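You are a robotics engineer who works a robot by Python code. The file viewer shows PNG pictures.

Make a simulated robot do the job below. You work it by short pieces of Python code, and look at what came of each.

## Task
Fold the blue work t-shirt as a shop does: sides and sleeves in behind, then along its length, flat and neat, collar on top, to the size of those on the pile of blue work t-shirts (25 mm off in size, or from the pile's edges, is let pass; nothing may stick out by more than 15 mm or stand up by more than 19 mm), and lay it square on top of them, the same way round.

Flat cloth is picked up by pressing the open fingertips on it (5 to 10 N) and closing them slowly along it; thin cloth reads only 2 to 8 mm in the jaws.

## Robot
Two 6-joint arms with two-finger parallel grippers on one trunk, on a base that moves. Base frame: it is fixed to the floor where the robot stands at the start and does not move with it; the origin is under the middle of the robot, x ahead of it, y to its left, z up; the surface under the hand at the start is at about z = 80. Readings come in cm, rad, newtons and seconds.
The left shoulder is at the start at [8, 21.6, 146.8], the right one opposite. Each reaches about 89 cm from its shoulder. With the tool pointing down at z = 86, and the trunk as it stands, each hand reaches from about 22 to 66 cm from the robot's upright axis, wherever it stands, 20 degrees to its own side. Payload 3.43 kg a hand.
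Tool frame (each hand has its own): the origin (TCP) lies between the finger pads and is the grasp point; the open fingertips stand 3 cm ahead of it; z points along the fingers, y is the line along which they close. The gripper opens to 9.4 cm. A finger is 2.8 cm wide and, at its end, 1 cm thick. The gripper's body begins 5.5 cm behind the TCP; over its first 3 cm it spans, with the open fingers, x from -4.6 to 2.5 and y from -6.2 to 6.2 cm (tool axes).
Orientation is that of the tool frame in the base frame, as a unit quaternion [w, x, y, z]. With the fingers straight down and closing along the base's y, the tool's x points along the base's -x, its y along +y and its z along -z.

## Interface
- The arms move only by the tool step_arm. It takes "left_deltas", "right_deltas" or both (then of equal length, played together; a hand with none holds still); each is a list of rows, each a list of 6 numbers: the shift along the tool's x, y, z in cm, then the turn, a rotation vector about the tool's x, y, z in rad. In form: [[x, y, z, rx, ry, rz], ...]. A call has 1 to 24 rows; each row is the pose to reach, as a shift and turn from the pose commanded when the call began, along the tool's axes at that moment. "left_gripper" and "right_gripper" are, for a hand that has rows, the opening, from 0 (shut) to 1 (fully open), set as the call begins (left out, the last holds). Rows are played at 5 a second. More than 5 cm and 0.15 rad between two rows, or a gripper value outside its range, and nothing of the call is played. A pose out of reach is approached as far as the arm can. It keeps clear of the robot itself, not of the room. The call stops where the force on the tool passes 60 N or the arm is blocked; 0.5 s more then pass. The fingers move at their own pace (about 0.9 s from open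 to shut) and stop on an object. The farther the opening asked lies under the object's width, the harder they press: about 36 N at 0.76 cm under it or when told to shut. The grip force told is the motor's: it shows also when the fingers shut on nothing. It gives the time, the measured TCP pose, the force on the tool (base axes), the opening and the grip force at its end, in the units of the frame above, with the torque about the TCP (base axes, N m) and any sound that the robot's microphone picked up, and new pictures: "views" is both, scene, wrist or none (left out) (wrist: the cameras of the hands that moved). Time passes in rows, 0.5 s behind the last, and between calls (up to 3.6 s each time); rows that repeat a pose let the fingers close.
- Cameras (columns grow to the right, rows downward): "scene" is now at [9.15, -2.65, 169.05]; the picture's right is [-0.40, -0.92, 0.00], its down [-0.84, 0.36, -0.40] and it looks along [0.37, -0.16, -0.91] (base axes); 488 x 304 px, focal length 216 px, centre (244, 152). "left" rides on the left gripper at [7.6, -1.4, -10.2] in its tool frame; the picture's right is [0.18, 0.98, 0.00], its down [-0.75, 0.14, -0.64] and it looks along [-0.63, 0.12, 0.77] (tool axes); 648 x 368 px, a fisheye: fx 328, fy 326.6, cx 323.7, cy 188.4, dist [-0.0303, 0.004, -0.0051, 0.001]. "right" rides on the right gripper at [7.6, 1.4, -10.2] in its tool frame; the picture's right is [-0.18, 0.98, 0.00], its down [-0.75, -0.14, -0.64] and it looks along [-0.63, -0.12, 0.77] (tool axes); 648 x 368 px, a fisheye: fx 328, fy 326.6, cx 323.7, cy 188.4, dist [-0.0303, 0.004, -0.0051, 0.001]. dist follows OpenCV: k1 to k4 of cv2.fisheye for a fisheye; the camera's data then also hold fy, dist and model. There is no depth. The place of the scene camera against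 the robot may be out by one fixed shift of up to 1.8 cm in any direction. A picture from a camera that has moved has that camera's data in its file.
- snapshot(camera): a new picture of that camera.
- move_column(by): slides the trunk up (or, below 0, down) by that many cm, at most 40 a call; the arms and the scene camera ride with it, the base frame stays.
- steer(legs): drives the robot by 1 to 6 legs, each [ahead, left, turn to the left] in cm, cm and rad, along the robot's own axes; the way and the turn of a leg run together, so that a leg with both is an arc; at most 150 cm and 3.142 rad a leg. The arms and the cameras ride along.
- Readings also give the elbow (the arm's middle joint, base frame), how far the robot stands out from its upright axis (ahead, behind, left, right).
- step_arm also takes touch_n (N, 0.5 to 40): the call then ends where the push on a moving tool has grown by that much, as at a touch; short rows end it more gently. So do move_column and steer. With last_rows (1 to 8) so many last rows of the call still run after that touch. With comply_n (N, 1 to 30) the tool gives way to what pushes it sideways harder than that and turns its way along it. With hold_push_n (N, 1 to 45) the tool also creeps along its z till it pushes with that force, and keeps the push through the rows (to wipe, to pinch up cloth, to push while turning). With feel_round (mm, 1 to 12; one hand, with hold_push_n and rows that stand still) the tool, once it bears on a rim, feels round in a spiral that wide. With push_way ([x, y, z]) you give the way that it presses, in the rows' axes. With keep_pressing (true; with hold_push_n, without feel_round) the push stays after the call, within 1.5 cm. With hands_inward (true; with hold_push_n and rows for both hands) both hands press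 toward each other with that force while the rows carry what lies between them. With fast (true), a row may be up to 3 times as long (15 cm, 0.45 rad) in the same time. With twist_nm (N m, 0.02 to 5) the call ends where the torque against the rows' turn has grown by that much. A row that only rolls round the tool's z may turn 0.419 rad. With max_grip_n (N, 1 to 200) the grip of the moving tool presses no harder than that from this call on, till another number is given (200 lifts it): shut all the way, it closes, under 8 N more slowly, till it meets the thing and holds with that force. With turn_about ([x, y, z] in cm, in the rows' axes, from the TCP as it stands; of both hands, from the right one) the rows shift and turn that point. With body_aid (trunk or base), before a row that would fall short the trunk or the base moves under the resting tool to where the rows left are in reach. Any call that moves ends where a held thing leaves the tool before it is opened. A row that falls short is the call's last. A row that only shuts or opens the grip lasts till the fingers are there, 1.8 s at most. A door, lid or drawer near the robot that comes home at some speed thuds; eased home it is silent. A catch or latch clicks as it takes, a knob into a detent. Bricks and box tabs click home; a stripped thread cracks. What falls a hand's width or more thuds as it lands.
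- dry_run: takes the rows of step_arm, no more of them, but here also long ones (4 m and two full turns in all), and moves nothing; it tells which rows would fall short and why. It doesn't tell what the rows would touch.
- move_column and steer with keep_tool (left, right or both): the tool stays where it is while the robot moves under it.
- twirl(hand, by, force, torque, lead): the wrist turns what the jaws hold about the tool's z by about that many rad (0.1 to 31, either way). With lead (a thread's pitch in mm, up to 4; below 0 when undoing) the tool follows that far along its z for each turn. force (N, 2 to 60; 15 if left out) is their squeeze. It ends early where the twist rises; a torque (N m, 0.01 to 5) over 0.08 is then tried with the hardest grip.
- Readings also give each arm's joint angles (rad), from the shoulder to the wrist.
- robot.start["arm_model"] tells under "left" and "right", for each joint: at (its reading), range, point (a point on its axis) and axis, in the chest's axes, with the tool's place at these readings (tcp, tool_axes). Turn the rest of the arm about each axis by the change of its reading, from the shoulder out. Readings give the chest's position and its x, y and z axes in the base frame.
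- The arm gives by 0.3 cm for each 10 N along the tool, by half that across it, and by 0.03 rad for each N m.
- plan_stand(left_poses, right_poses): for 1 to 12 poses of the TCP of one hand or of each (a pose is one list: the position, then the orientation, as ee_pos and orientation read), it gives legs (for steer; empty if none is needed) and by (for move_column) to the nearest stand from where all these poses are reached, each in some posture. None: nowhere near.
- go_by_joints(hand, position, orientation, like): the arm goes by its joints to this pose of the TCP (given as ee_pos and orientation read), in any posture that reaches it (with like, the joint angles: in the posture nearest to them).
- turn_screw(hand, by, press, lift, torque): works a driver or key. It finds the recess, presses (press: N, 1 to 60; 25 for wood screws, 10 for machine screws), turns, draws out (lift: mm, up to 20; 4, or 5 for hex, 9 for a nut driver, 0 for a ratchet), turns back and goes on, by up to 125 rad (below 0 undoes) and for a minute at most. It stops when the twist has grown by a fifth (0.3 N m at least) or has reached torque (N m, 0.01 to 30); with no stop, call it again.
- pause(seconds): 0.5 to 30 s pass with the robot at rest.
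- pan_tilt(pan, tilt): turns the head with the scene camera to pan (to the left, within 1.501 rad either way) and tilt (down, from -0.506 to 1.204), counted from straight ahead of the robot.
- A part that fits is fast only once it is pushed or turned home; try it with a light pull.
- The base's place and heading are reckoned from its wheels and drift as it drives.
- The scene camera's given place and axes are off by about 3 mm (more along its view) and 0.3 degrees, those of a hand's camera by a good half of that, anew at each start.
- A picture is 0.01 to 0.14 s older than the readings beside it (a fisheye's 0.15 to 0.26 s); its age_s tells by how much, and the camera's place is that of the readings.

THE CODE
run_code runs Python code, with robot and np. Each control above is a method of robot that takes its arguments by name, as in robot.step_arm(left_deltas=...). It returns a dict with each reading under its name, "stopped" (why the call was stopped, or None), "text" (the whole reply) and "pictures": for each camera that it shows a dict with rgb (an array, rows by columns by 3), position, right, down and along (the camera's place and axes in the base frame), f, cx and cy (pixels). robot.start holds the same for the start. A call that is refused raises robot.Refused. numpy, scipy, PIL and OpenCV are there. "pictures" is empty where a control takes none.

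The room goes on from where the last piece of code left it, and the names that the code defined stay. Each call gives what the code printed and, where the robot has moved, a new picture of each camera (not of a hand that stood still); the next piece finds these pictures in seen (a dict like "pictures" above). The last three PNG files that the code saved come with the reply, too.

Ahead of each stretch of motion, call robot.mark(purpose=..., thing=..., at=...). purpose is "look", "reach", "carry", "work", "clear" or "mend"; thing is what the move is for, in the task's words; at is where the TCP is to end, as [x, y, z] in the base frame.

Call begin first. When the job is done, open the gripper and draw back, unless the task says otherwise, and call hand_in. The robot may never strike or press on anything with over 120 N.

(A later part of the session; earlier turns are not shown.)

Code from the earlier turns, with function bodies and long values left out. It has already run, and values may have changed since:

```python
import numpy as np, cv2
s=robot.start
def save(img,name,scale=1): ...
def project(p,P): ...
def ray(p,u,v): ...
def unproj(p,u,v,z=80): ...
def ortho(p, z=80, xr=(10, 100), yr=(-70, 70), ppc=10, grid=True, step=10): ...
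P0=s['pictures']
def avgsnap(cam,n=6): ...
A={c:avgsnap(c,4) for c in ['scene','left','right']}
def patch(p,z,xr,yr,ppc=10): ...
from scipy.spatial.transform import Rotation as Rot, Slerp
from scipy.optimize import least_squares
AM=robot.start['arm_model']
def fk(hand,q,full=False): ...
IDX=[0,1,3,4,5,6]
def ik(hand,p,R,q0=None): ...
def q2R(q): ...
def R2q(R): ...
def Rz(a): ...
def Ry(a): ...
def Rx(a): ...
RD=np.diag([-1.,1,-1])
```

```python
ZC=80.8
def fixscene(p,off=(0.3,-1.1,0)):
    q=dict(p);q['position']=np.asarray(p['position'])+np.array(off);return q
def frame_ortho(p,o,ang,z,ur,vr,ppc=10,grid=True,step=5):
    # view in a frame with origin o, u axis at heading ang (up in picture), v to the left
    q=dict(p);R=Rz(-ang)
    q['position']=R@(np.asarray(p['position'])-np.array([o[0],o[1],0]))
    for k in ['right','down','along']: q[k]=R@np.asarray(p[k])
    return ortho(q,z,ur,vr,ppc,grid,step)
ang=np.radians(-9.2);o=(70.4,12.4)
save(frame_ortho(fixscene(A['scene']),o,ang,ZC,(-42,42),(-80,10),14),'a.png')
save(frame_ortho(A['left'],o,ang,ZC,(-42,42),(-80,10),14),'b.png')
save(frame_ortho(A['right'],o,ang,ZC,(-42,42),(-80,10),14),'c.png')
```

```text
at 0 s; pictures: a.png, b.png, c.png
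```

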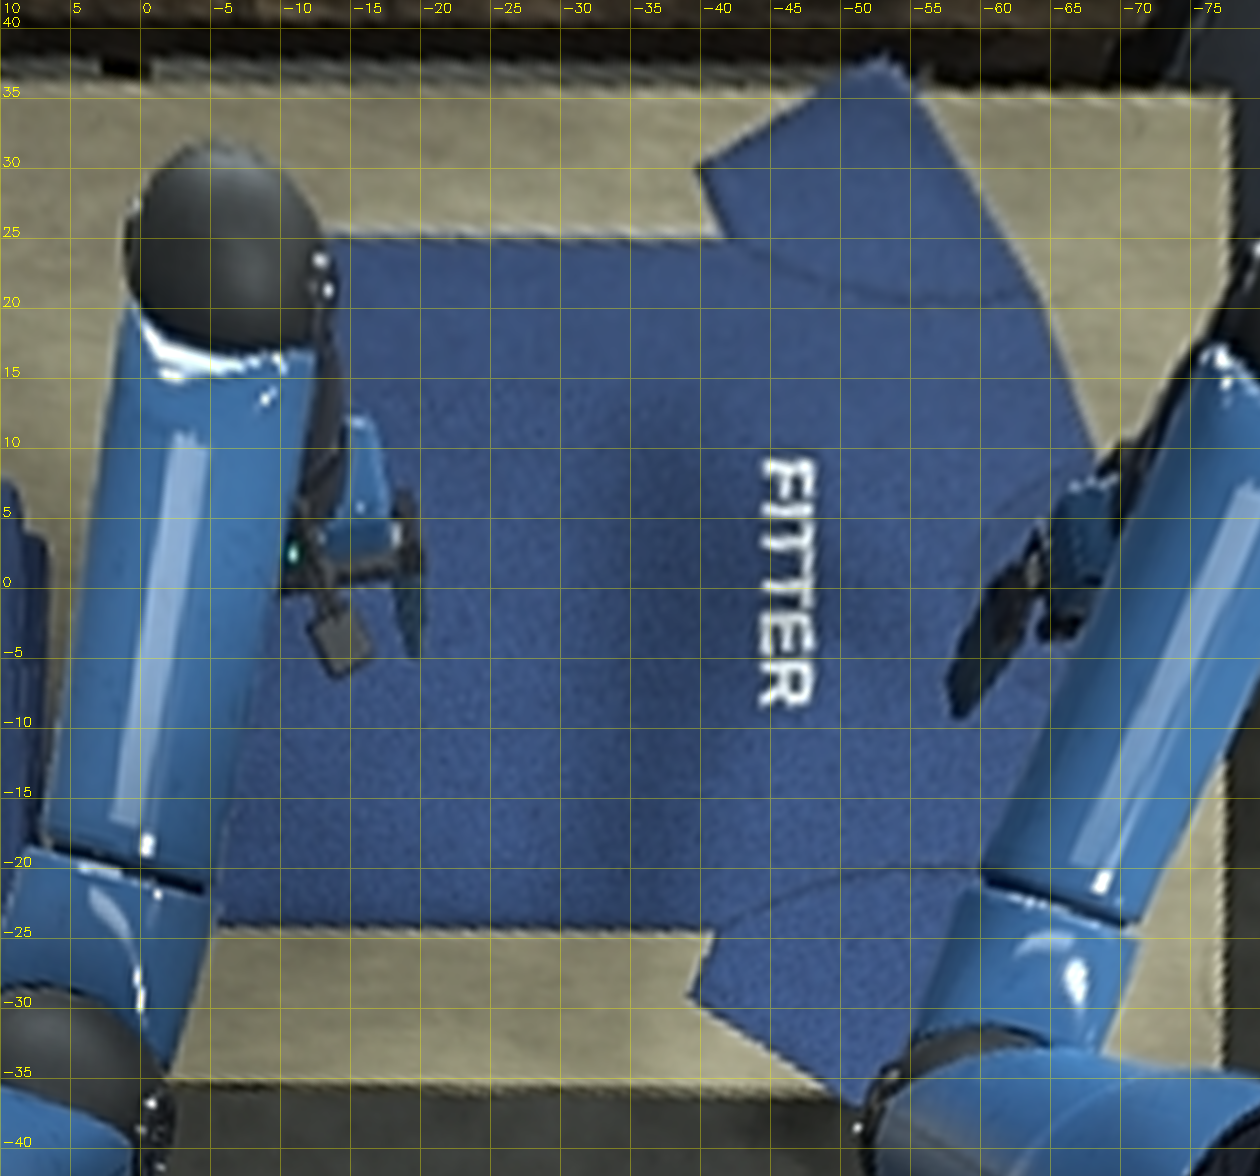

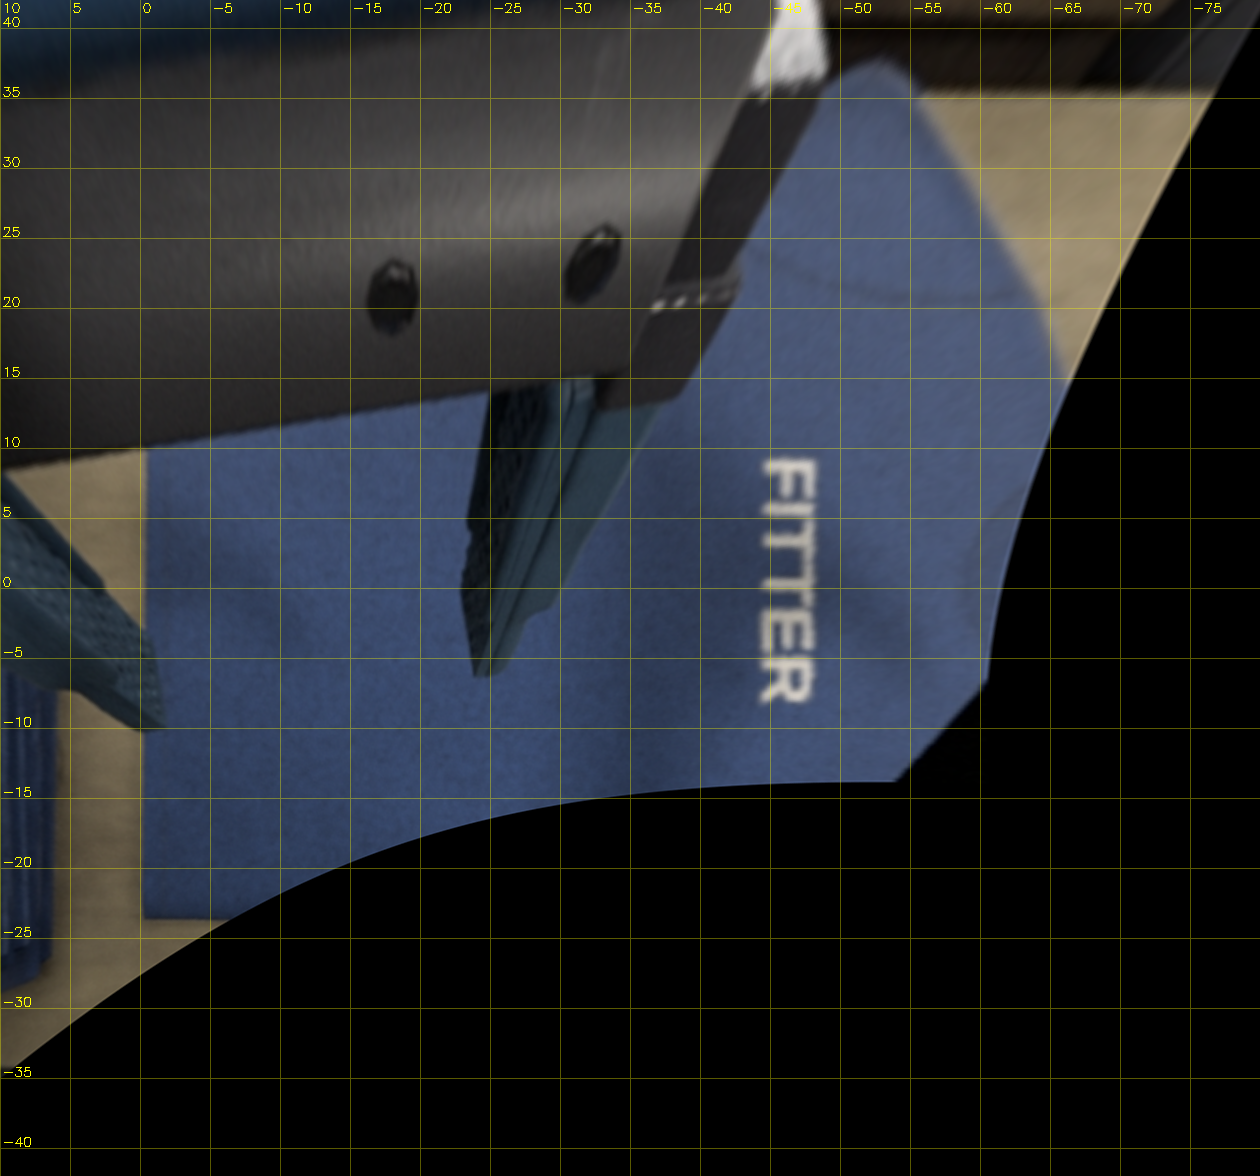

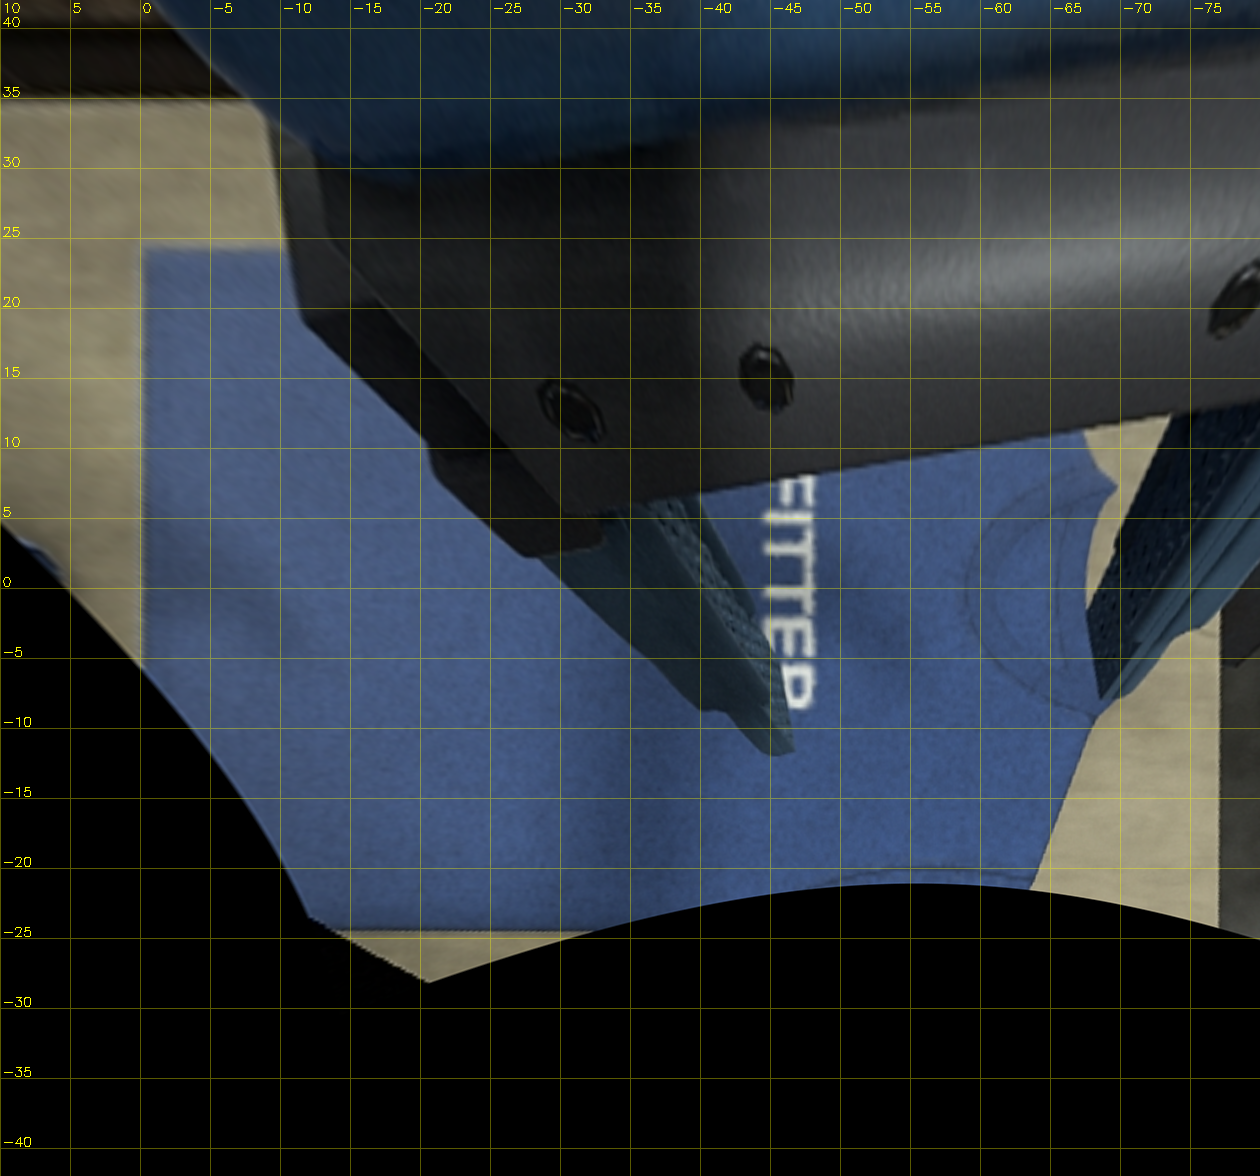

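```python
SO=np.array(o);SA=ang
def S2W(u,v,z=0,o=None,a=None):
    o=SO if o is None else o; a=SA if a is None else a
    return Rz(a)@np.array([u,v,0])+np.array([o[0],o[1],z])
def leg_to(cur,tgt):
    th=tgt[2]-cur[2]; d=(Rz(-cur[2])@np.array([tgt[0]-cur[0],tgt[1]-cur[1],0]))[:2]
    if abs(th)<1e-4: return [float(d[0]),float(d[1]),float(th)]
    V=np.array([[np.sin(th),-(1-np.cos(th))],[1-np.cos(th),np.sin(th)]])/th
    al=np.linalg.solve(V,d);return [float(al[0]),float(al[1]),float(th)]
st=S2W(-59.3,-33.2)
leg=leg_to(robot.start['robot x, y, heading'],[st[0],st[1],SA]);print(leg)
robot.mark(purpose='reach',thing='blue work t-shirt, near side fold line',at=[float(x) for x in S2W(-14.2,-2.8,83.8)])
r=robot.steer(legs=[leg]);print(r['text'])
r=robot.pan_tilt(pan=0.0,tilt=1.15);print(r['text'])
last=r
B=avgsnap('scene',4)
save(frame_ortho(fixscene(B),SO,SA,ZC,(-42,42),(-85,50),11),'a.png')
```

```text
[7.546633832286219, -10.344813072948407, -0.15857029118347832]
time: 2.0
left_ee_pos: [58.85, -20.22, 101.2]
left_orientation: [0.0, 0.082, 0.997, 0.001]
left_ft_force: [0.0, 0.2, 1.1]
left_wrist_torque: [-0.1, 0.12, -0.01]
left_width: 9.4
left_gripper_force: 0.0
left_joint angles: [-0.454, 0.443, 0.0, 1.436, 0.0, -1.878, 0.454]
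left_elbow: [33.2, -1.9, 115.7]
right_ee_pos: [44.01, -58.8, 101.1]
right_orientation: [-0.001, 0.08, 0.997, 0.001]
right_ft_force: [0.1, 0.7, -1.8]
right_wrist_torque: [-0.11, -0.02, 0.03]
right_width: 9.4
right_gripper_force: 0.0
right_joint angles: [0.485, 0.208, 0.0, 1.784, 0.0, -1.993, -0.489]
right_elbow: [19.7, -40.2, 112.1]
trunk travel left (down, up): [-80.0, 4.0]
robot x, y, heading: [6.18, -10.85, -0.166]
stands out: [58.0, 38.0, 38.0, 48.0]
chest position: [6.48, -11.19, 146.81]
chest axes: [[0.9868, -0.1617, -0.0008], [0.1617, 0.9868, 0.0019], [0.0005, -0.002, 1.0]]
head pan, tilt: [-0.407, 1.155]
time: 3.2
left_ee_pos: [58.82, -20.0, 101.23]
left_orientation: [0.0, 0.081, 0.997, 0.0]
left_ft_force: [0.0, -0.3, 0.1]
left_wrist_torque: [-0.07, 0.09, -0.1]
left_width: 9.4
left_gripper_force: 0.1
left_joint angles: [-0.454, 0.443, 0.0, 1.436, 0.0, -1.878, 0.454]
left_elbow: [33.2, -1.8, 115.7]
right_ee_pos: [43.99, -58.59, 101.18]
right_orientation: [-0.001, 0.079, 0.997, 0.001]
right_ft_force: [-1.1, -1.3, -1.1]
right_wrist_torque: [0.24, -0.1, 0.06]
right_width: 9.4
right_gripper_force: 0.0
right_joint angles: [0.485, 0.208, 0.0, 1.784, 0.0, -1.993, -0.489]
right_elbow: [19.7, -40.2, 112.1]
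trunk travel left (down, up): [-80.0, 4.0]
robot x, y, heading: [6.16, -10.8, -0.166]
stands out: [58.0, 38.0, 38.0, 47.0]
chest position: [6.44, -10.94, 146.81]
chest axes: [[0.9869, -0.1614, -0.0004], [0.1614, 0.9869, 0.0004], [0.0003, -0.0005, 1.0]]
head pan, tilt: [-0.002, 1.148]
at 3 s; pictures: scene, right, left, a.png
```

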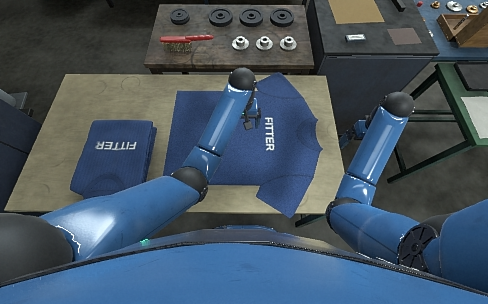

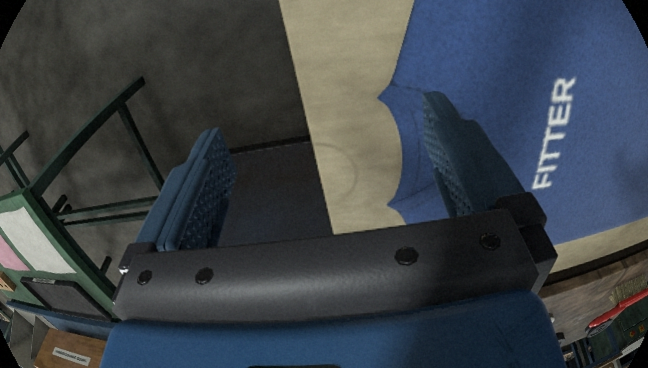

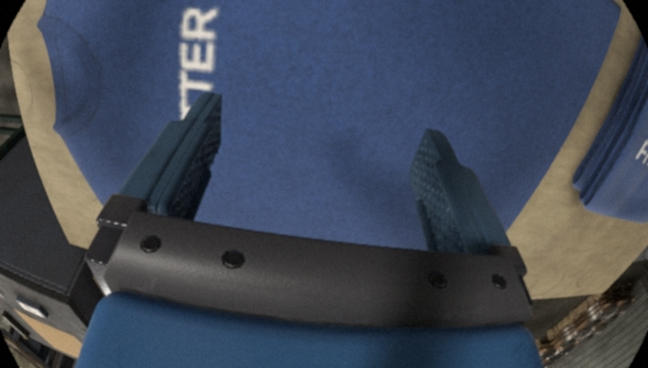

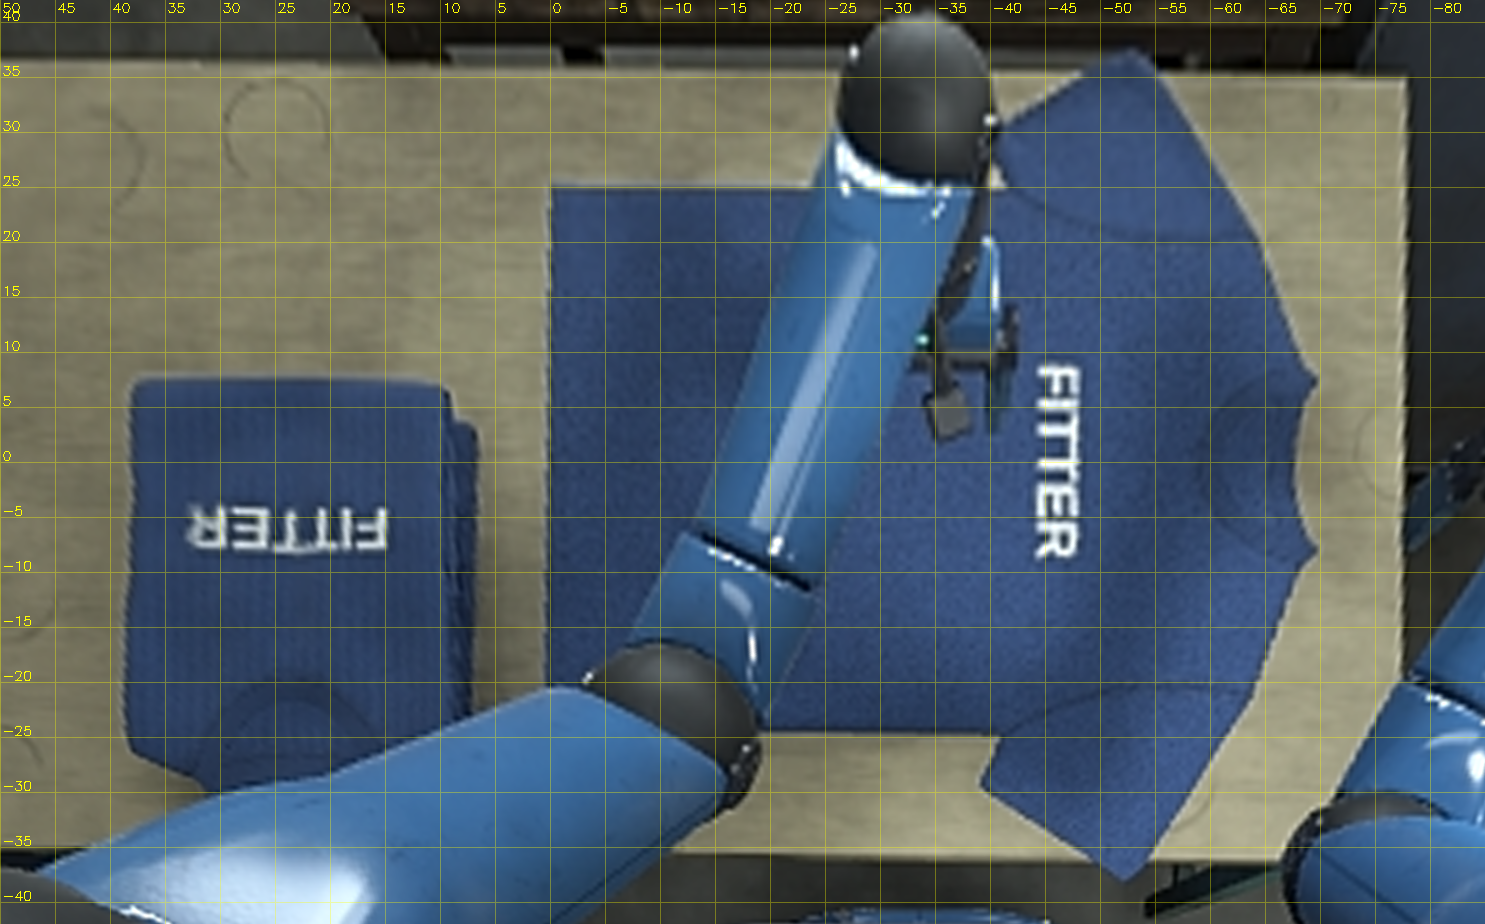

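```python
def pose(h,r=None):
    r=last if r is None else r
    return np.array(r[h+'_ee_pos'],float),q2R(r[h+'_orientation'])
CMD={h:pose(h) for h in ['left','right']}
def resync(hs=('left','right')):
    for h in hs: CMD[h]=pose(h)
def rows_for(h,poses):
    p0,R0=CMD[h]
    return [[float(x) for x in np.r_[R0.T@(p-p0),Rot.from_matrix(R0.T@R).as_rotvec()]] for p,R in poses]
def brief(r):
    print('t',r['time'],'stopped',r['stopped'])
    for h in ['left','right']:
        p=np.array(r[h+'_ee_pos']);q=Rz(-SA)@(p-np.array([SO[0],SO[1],0]))
        print(' ',h,'uvz',np.round(q,2),'F',np.round(Rz(-SA)@np.array(r[h+'_ft_force']),1),'w',r[h+'_width'],'g',r[h+'_gripper_force'],'q',r[h+'_joint angles'])
    print('  chest',r['chest position'])
def play(L=None,R=None,dry=False,**kw):
    global last
    a={}
    if L is not None: a['left_deltas']=rows_for('left',L)
    if R is not None: a['right_deltas']=rows_for('right',R)
    if dry:
        r=robot.dry_run(**a);print(r['text']);return r
    r=robot.step_arm(**a,**kw);last=r
    for h,P in (('left',L),('right',R)):
        if P is None: continue
        if r['stopped'] or 'hold_push_n' in kw or 'touch_n' in kw: CMD[h]=pose(h)
        else: CMD[h]=P[-1]
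    brief(r);return r
def smooth(t): return t*t*(3-2*t)
def ease(t,a=0.25):
    # trapezoid speed profile
    t=np.asarray(t,float);v=1/(1-a)
    return np.where(t<a,v*t*t/(2*a),np.where(t>1-a,1-v*(1-t)**2/(2*a),v*(t-a/2)))
def TR(h,tilt=0,yaw=0):
    # fingers down, closing along u, camera on the outer side; tilt<0: fingers point away from the robot
    return Rz(SA+yaw)@Ry(np.radians(tilt))@Rz(-np.pi/2 if h=='left' else np.pi/2)@RD
def glide(h,p1,R1,n,ctrl=None,rot_end=1.0):
    p0,R0=CMD[h];sl=Slerp([0,1],Rot.from_matrix([R0,R1]));out=[]
    for i in range(1,n+1):
        t=float(ease(i/n))
        p=p0+(p1-p0)*t if ctrl is None else (1-t)**2*p0+2*t*(1-t)*ctrl+t*t*p1
        out.append((p,sl(float(np.clip(ease(min(1,i/n/rot_end)),0,1))).as_matrix()))
    return out
VL,VR=-2.6,-63.4
gl=S2W(-14.1,VL,87.5);gr=S2W(-14.3,VR,87.5)
L=glide('left',gl,TR('left'),16,ctrl=np.r_[gl[:2],98]);R_=glide('right',gr,TR('right'),16,ctrl=np.r_[gr[:2],98])
play(L,R_,dry=True)
robot.mark(purpose='reach',thing='blue work t-shirt, near side fold line',at=[float(x) for x in S2W(-14.1,VL,83.8)])
r=play(L,R_,left_gripper=0.75,right_gripper=0.75)
def views(z=ZC,ur=(-42,42),vr=(-85,15),ppc=12,cams=('scene','left','right'),n=3):
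    global V
    V={c:avgsnap(c,n) for c in cams}
    for c in cams:
        p=fixscene(V[c]) if c=='scene' else V[c]
        save(frame_ortho(p,SO,SA,z,ur,vr,ppc),'v_'+c+'.png')
views()
```

```text
every row is in reach
t 7.4 stopped None
  left uvz [-14.09  -2.66  87.55] F [ 0.1 -1.8  1.4] w 7.1 g 0.1 q [0.239, 0.082, 0.0, 1.513, 0.002, -1.599, -1.805]
  right uvz [-14.25 -63.39  87.52] F [-0.1  0.3  0.8] w 7.1 g 0.0 q [0.225, 0.073, 0.0, 1.524, 0.0, -1.593, -1.796]
  chest [6.42, -10.88, 146.81]
at 7 s; pictures: scene, right, left, v_scene.png, v_left.png, v_right.png
```

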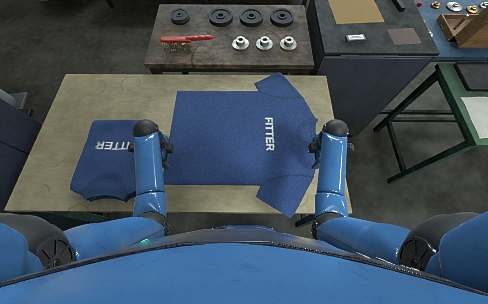

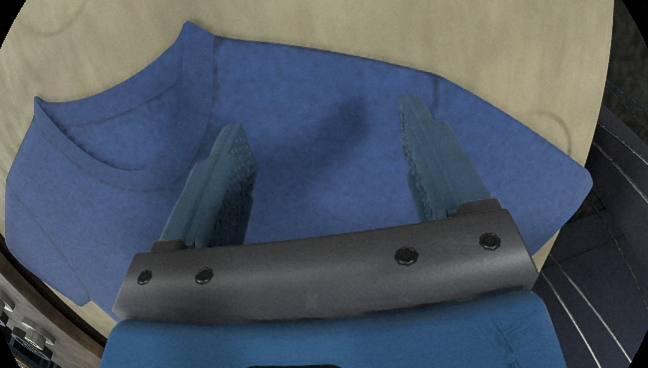

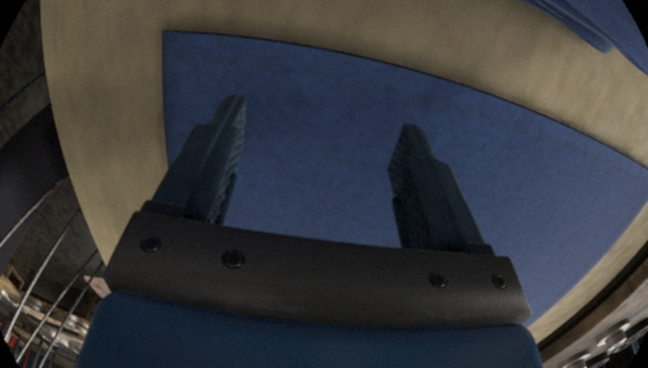

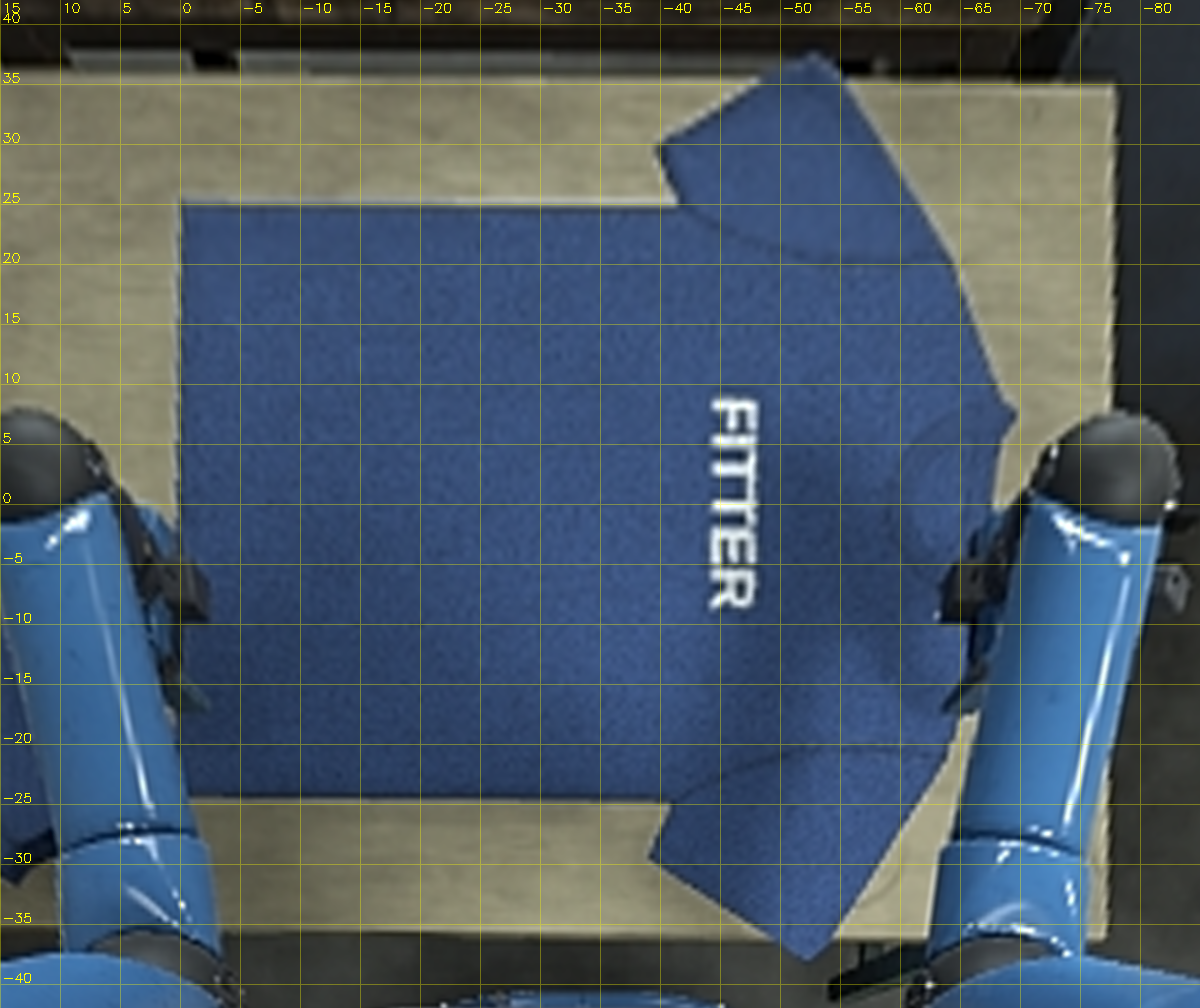

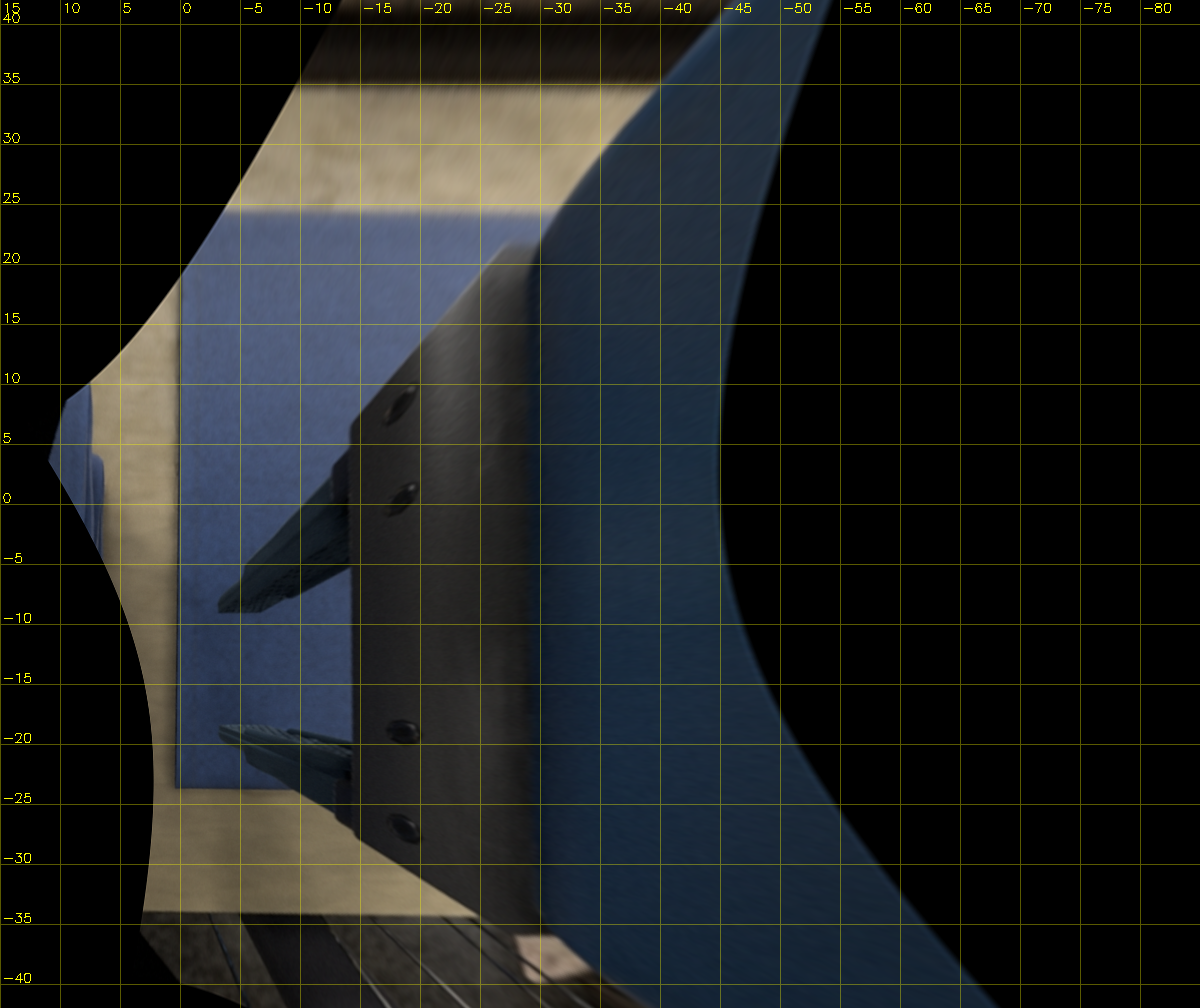

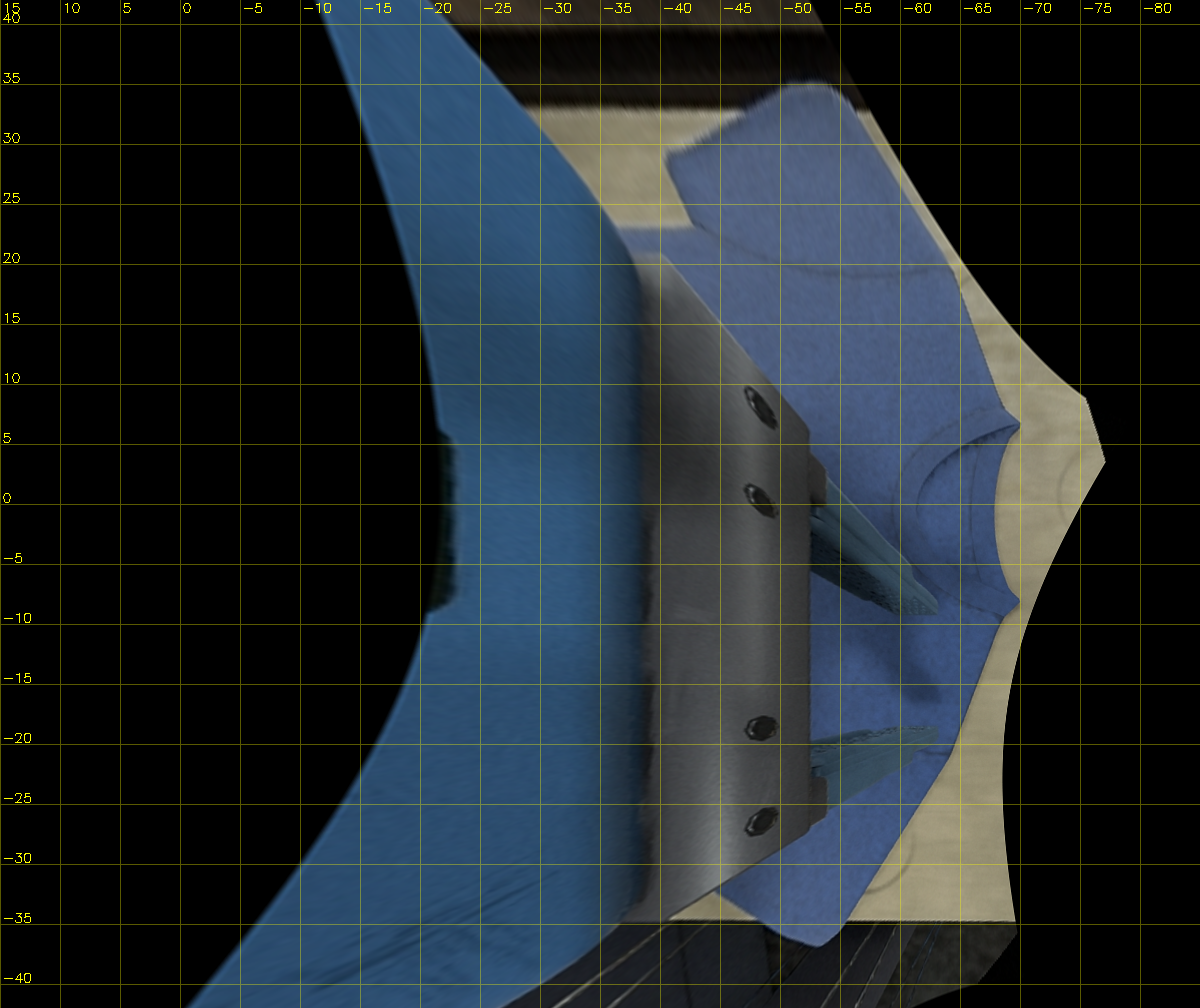

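```python
VL,VR=-2.0,-63.2
UL,UR=-13.7,-14.4
L=glide('left',S2W(UL,VL,84.2),TR('left'),4);R_=glide('right',S2W(UR,VR,84.2),TR('right'),4)
r=play(L,R_)
def still(n): return [CMD['left']]*n,[CMD['right']]*n
r=play(*still(5),hold_push_n=7);print(r['text'])
```

```text
t 8.7 stopped None
  left uvz [-13.69  -2.04  84.23] F [-0.1  0.7  0.7] w 7.1 g 0.0 q [0.253, 0.108, 0.0, 1.377, 0.005, -1.482, -1.827]
  right uvz [-14.35 -63.22  84.25] F [ 0.7  0.5 -1. ] w 7.1 g 0.0 q [0.222, 0.082, 0.0, 1.408, 0.0, -1.489, -1.792]
  chest [6.42, -10.88, 146.81]
t 10.4 stopped None
  left uvz [-13.75  -1.97  83.47] F [-0.8 -1.   0.8] w 6.1 g 0.2 q [0.255, 0.112, 0.0, 1.346, 0.005, -1.456, -1.829]
  right uvz [-14.35 -63.22  83.24] F [-0.5 -0.4  7.4] w 6.97 g 0.1 q [0.223, 0.091, 0.0, 1.365, 0.002, -1.452, -1.792]
  chest [6.34, -10.81, 146.81]
time: 10.4
left_ee_pos: [56.51, 12.65, 83.47]
left_orientation: [0.004, 0.763, 0.647, 0.0]
left_ft_force: [-1.0, -0.9, 0.8]
left_mean force: [-0.11, -0.33, 1.31]
left_wrist_torque: [-0.03, 0.06, -0.06]
left_width: 6.1
left_gripper_force: 0.2
left_joint angles: [0.255, 0.112, 0.0, 1.346, 0.005, -1.456, -1.829]
left_elbow: [25.5, 9.8, 111.2]
right_ee_pos: [46.13, -47.71, 83.24]
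right_orientation: [0.001, -0.647, 0.762, -0.001]
right_ft_force: [-0.6, -0.3, 7.4]
right_mean force: [-0.12, -0.53, 3.22]
right_wrist_torque: [0.18, -0.15, -0.04]
right_width: 6.97
right_gripper_force: 0.1
right_joint angles: [0.223, 0.091, 0.0, 1.365, 0.002, -1.452, -1.792]
right_elbow: [17.3, -36.1, 111.1]
left joints allow a turn about the tool's z of: [1.047, -4.712]
right joints allow a turn about the tool's z of: [4.712, -1.222]
trunk travel left (down, up): [-80.0, 4.0]
robot x, y, heading: [6.16, -10.8, -0.166]
stands out: [50.0, 38.0, 42.0, 40.0]
chest position: [6.34, -10.81, 146.81]
chest axes: [[0.9869, -0.1614, 0.0005], [0.1614, 0.9869, -0.0004], [-0.0004, 0.0005, 1.0]]
head pan, tilt: [-0.002, 1.148]
at 11 s; pictures: scene, right, left
```

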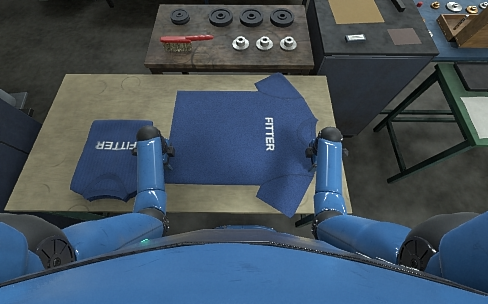

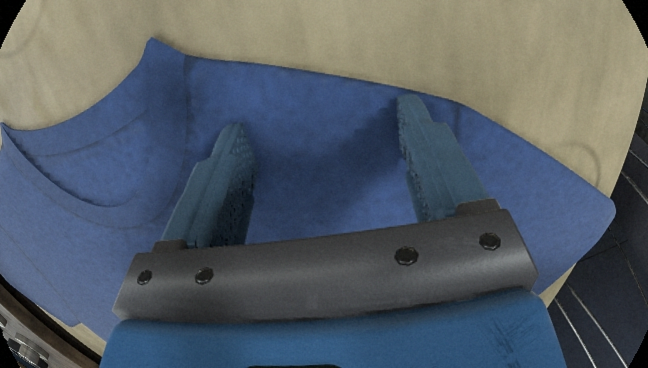

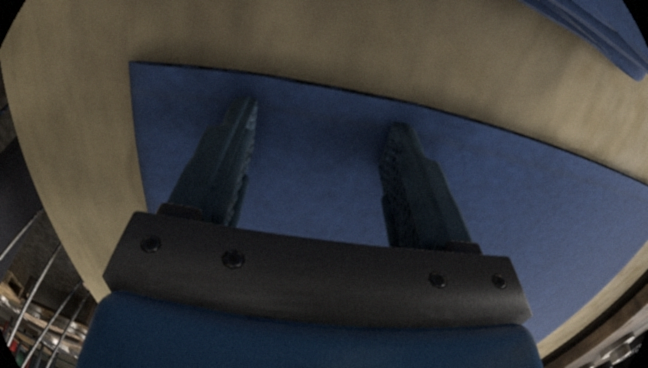

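```python
V2={c:avgsnap(c,4) for c in ['left','right']}
def gam(im,g=0.6): return (255*(im/255.)**g).astype(np.uint8)
save(np.vstack([gam(V['left']['rgb'])[20:260,100:560],gam(V2['left']['rgb'])[20:260,100:560]]),'a.png',2.5)
r=robot.snapshot(camera='left');print(r['text'])
```

```text
taken
at 11 s; pictures: a.png
```

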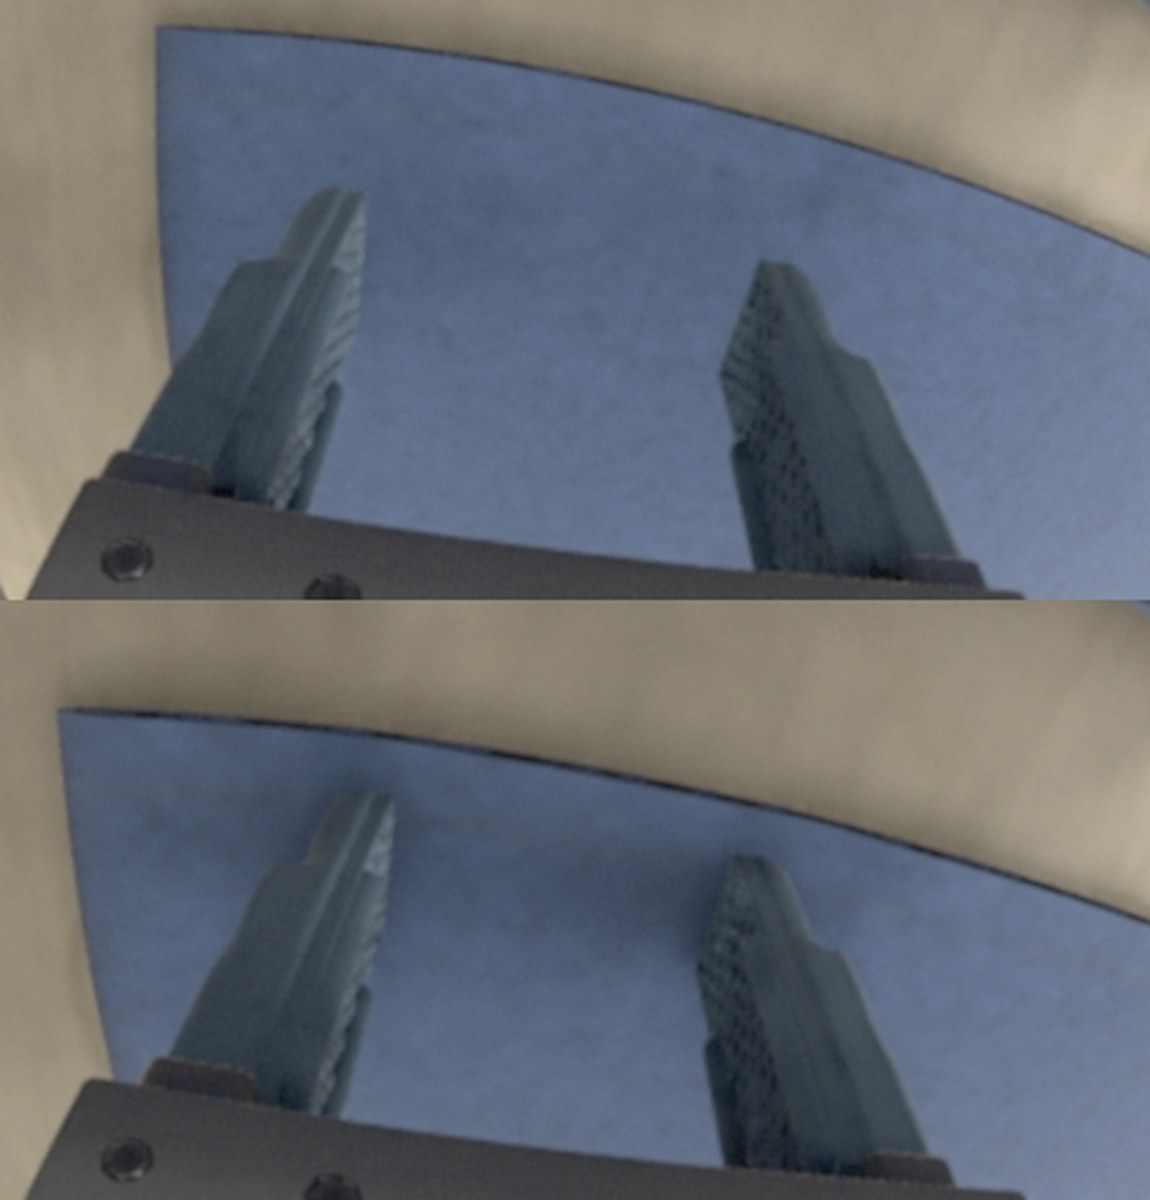

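```python
r=play(*still(5),hold_push_n=7);print([r.get(k) for k in r if 'mean' in k])
if min(r['left_ft_force'][2],r['right_ft_force'][2])>4:
    for g in (0.45,0.22):
        r=play(*still(2),hold_push_n=7,left_gripper=g,right_gripper=g)
    r=play(*still(4),hold_push_n=7,left_gripper=0,right_gripper=0)
```

```text
t 11.9 stopped None
  left uvz [-13.76  -2.    83.3 ] F [ 0.5 -0.4  7. ] w 7.0 g 0.0 q [0.255, 0.115, 0.0, 1.337, 0.003, -1.449, -1.827]
  right uvz [-14.37 -63.22  83.24] F [-0.1 -0.   7.1] w 6.97 g 0.0 q [0.223, 0.091, 0.0, 1.363, 0.002, -1.452, -1.792]
  chest [6.27, -10.85, 146.81]
[[0.12, -0.6, 5.05], [-0.24, -0.19, 7.21]]
t 14.1 stopped None
  left uvz [-13.69  -2.04  83.31] F [ 0.2 -0.7  5.4] w 4.35 g 0.0 q [0.251, 0.115, 0.0, 1.337, 0.0, -1.447, -1.824]
  right uvz [-14.32 -63.22  83.24] F [-1.2 -0.1  7.5] w 4.2 g 0.3 q [0.22, 0.094, 0.0, 1.36, -0.002, -1.454, -1.792]
  chest [6.27, -10.83, 146.81]
t 16.0 stopped None
  left uvz [-13.7   -2.04  83.3 ] F [-0.6  0.   7. ] w 2.1 g 1.1 q [0.25, 0.115, 0.0, 1.335, 0.0, -1.447, -1.824]
  right uvz [-14.33 -63.21  83.24] F [-0.1 -0.2  5.9] w 2.17 g 0.1 q [0.222, 0.094, 0.0, 1.36, 0.002, -1.454, -1.794]
  chest [6.25, -10.85, 146.81]
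t 21.8 stopped None
  left uvz [-13.72  -2.05  83.31] F [ 0.1 -0.6  7. ] w 0.5 g 35.9 q [0.25, 0.115, 0.0, 1.337, -0.002, -1.447, -1.824]
  right uvz [-14.28 -63.23  83.24] F [-0.8  0.1  7. ] w 0.45 g 12.1 q [0.223, 0.094, 0.0, 1.36, 0.003, -1.452, -1.798]
  chest [6.24, -10.83, 146.81]
at 22 s; pictures: scene, right, left
```

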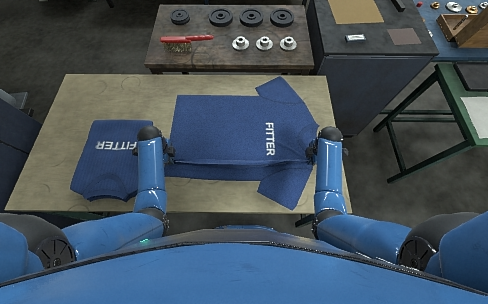

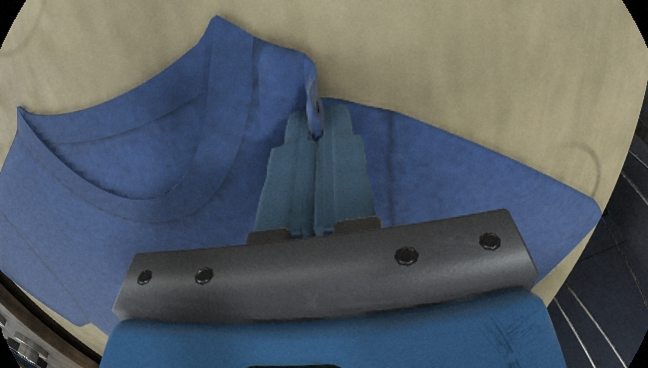

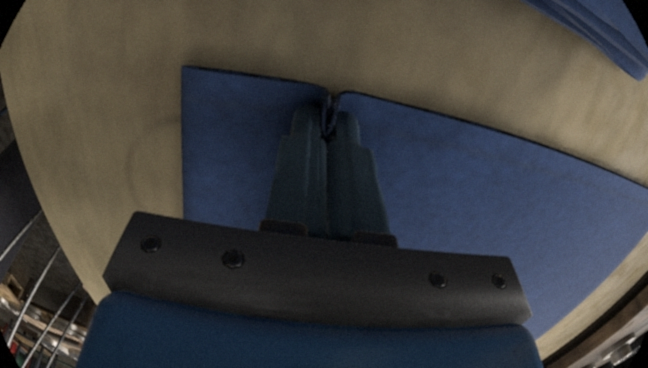

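```python
views(z=80.6)
save(np.vstack([gam(V['left']['rgb'])[20:220,150:520],gam(V['right']['rgb'])[0:200,150:520]]),'a.png',3)
save(frame_ortho(fixscene(V['scene']),SO,SA,80.6,(-42,42),(-85,15),12),'v_scene.png')
ZT=80.4
def tip_pose(h,u,v,ht,tilt=0,yaw=0):
    # pose with the fingertips at (u,v), ht above the table
    R=TR(h,tilt,yaw);return (S2W(u,v,ZT+ht)-3*R[:,2],R)
def two(path,dv=0.0):
    return [tip_pose('left',u+0.3,VL+dv,ht,t) for u,ht,t in path],[tip_pose('right',u-0.3,VR-dv,ht,t) for u,ht,t in path]
n=14;up=[]
for i in range(1,n+1):
    t=float(ease(i/n));up.append((-14+18*t**1.3,25*t,-15*t))
L,R_=two(up,0.15);play(L,R_,dry=True)
```

```text
every row is in reach
at 22 s; pictures: scene, v_right.png, a.png, v_scene.png
```

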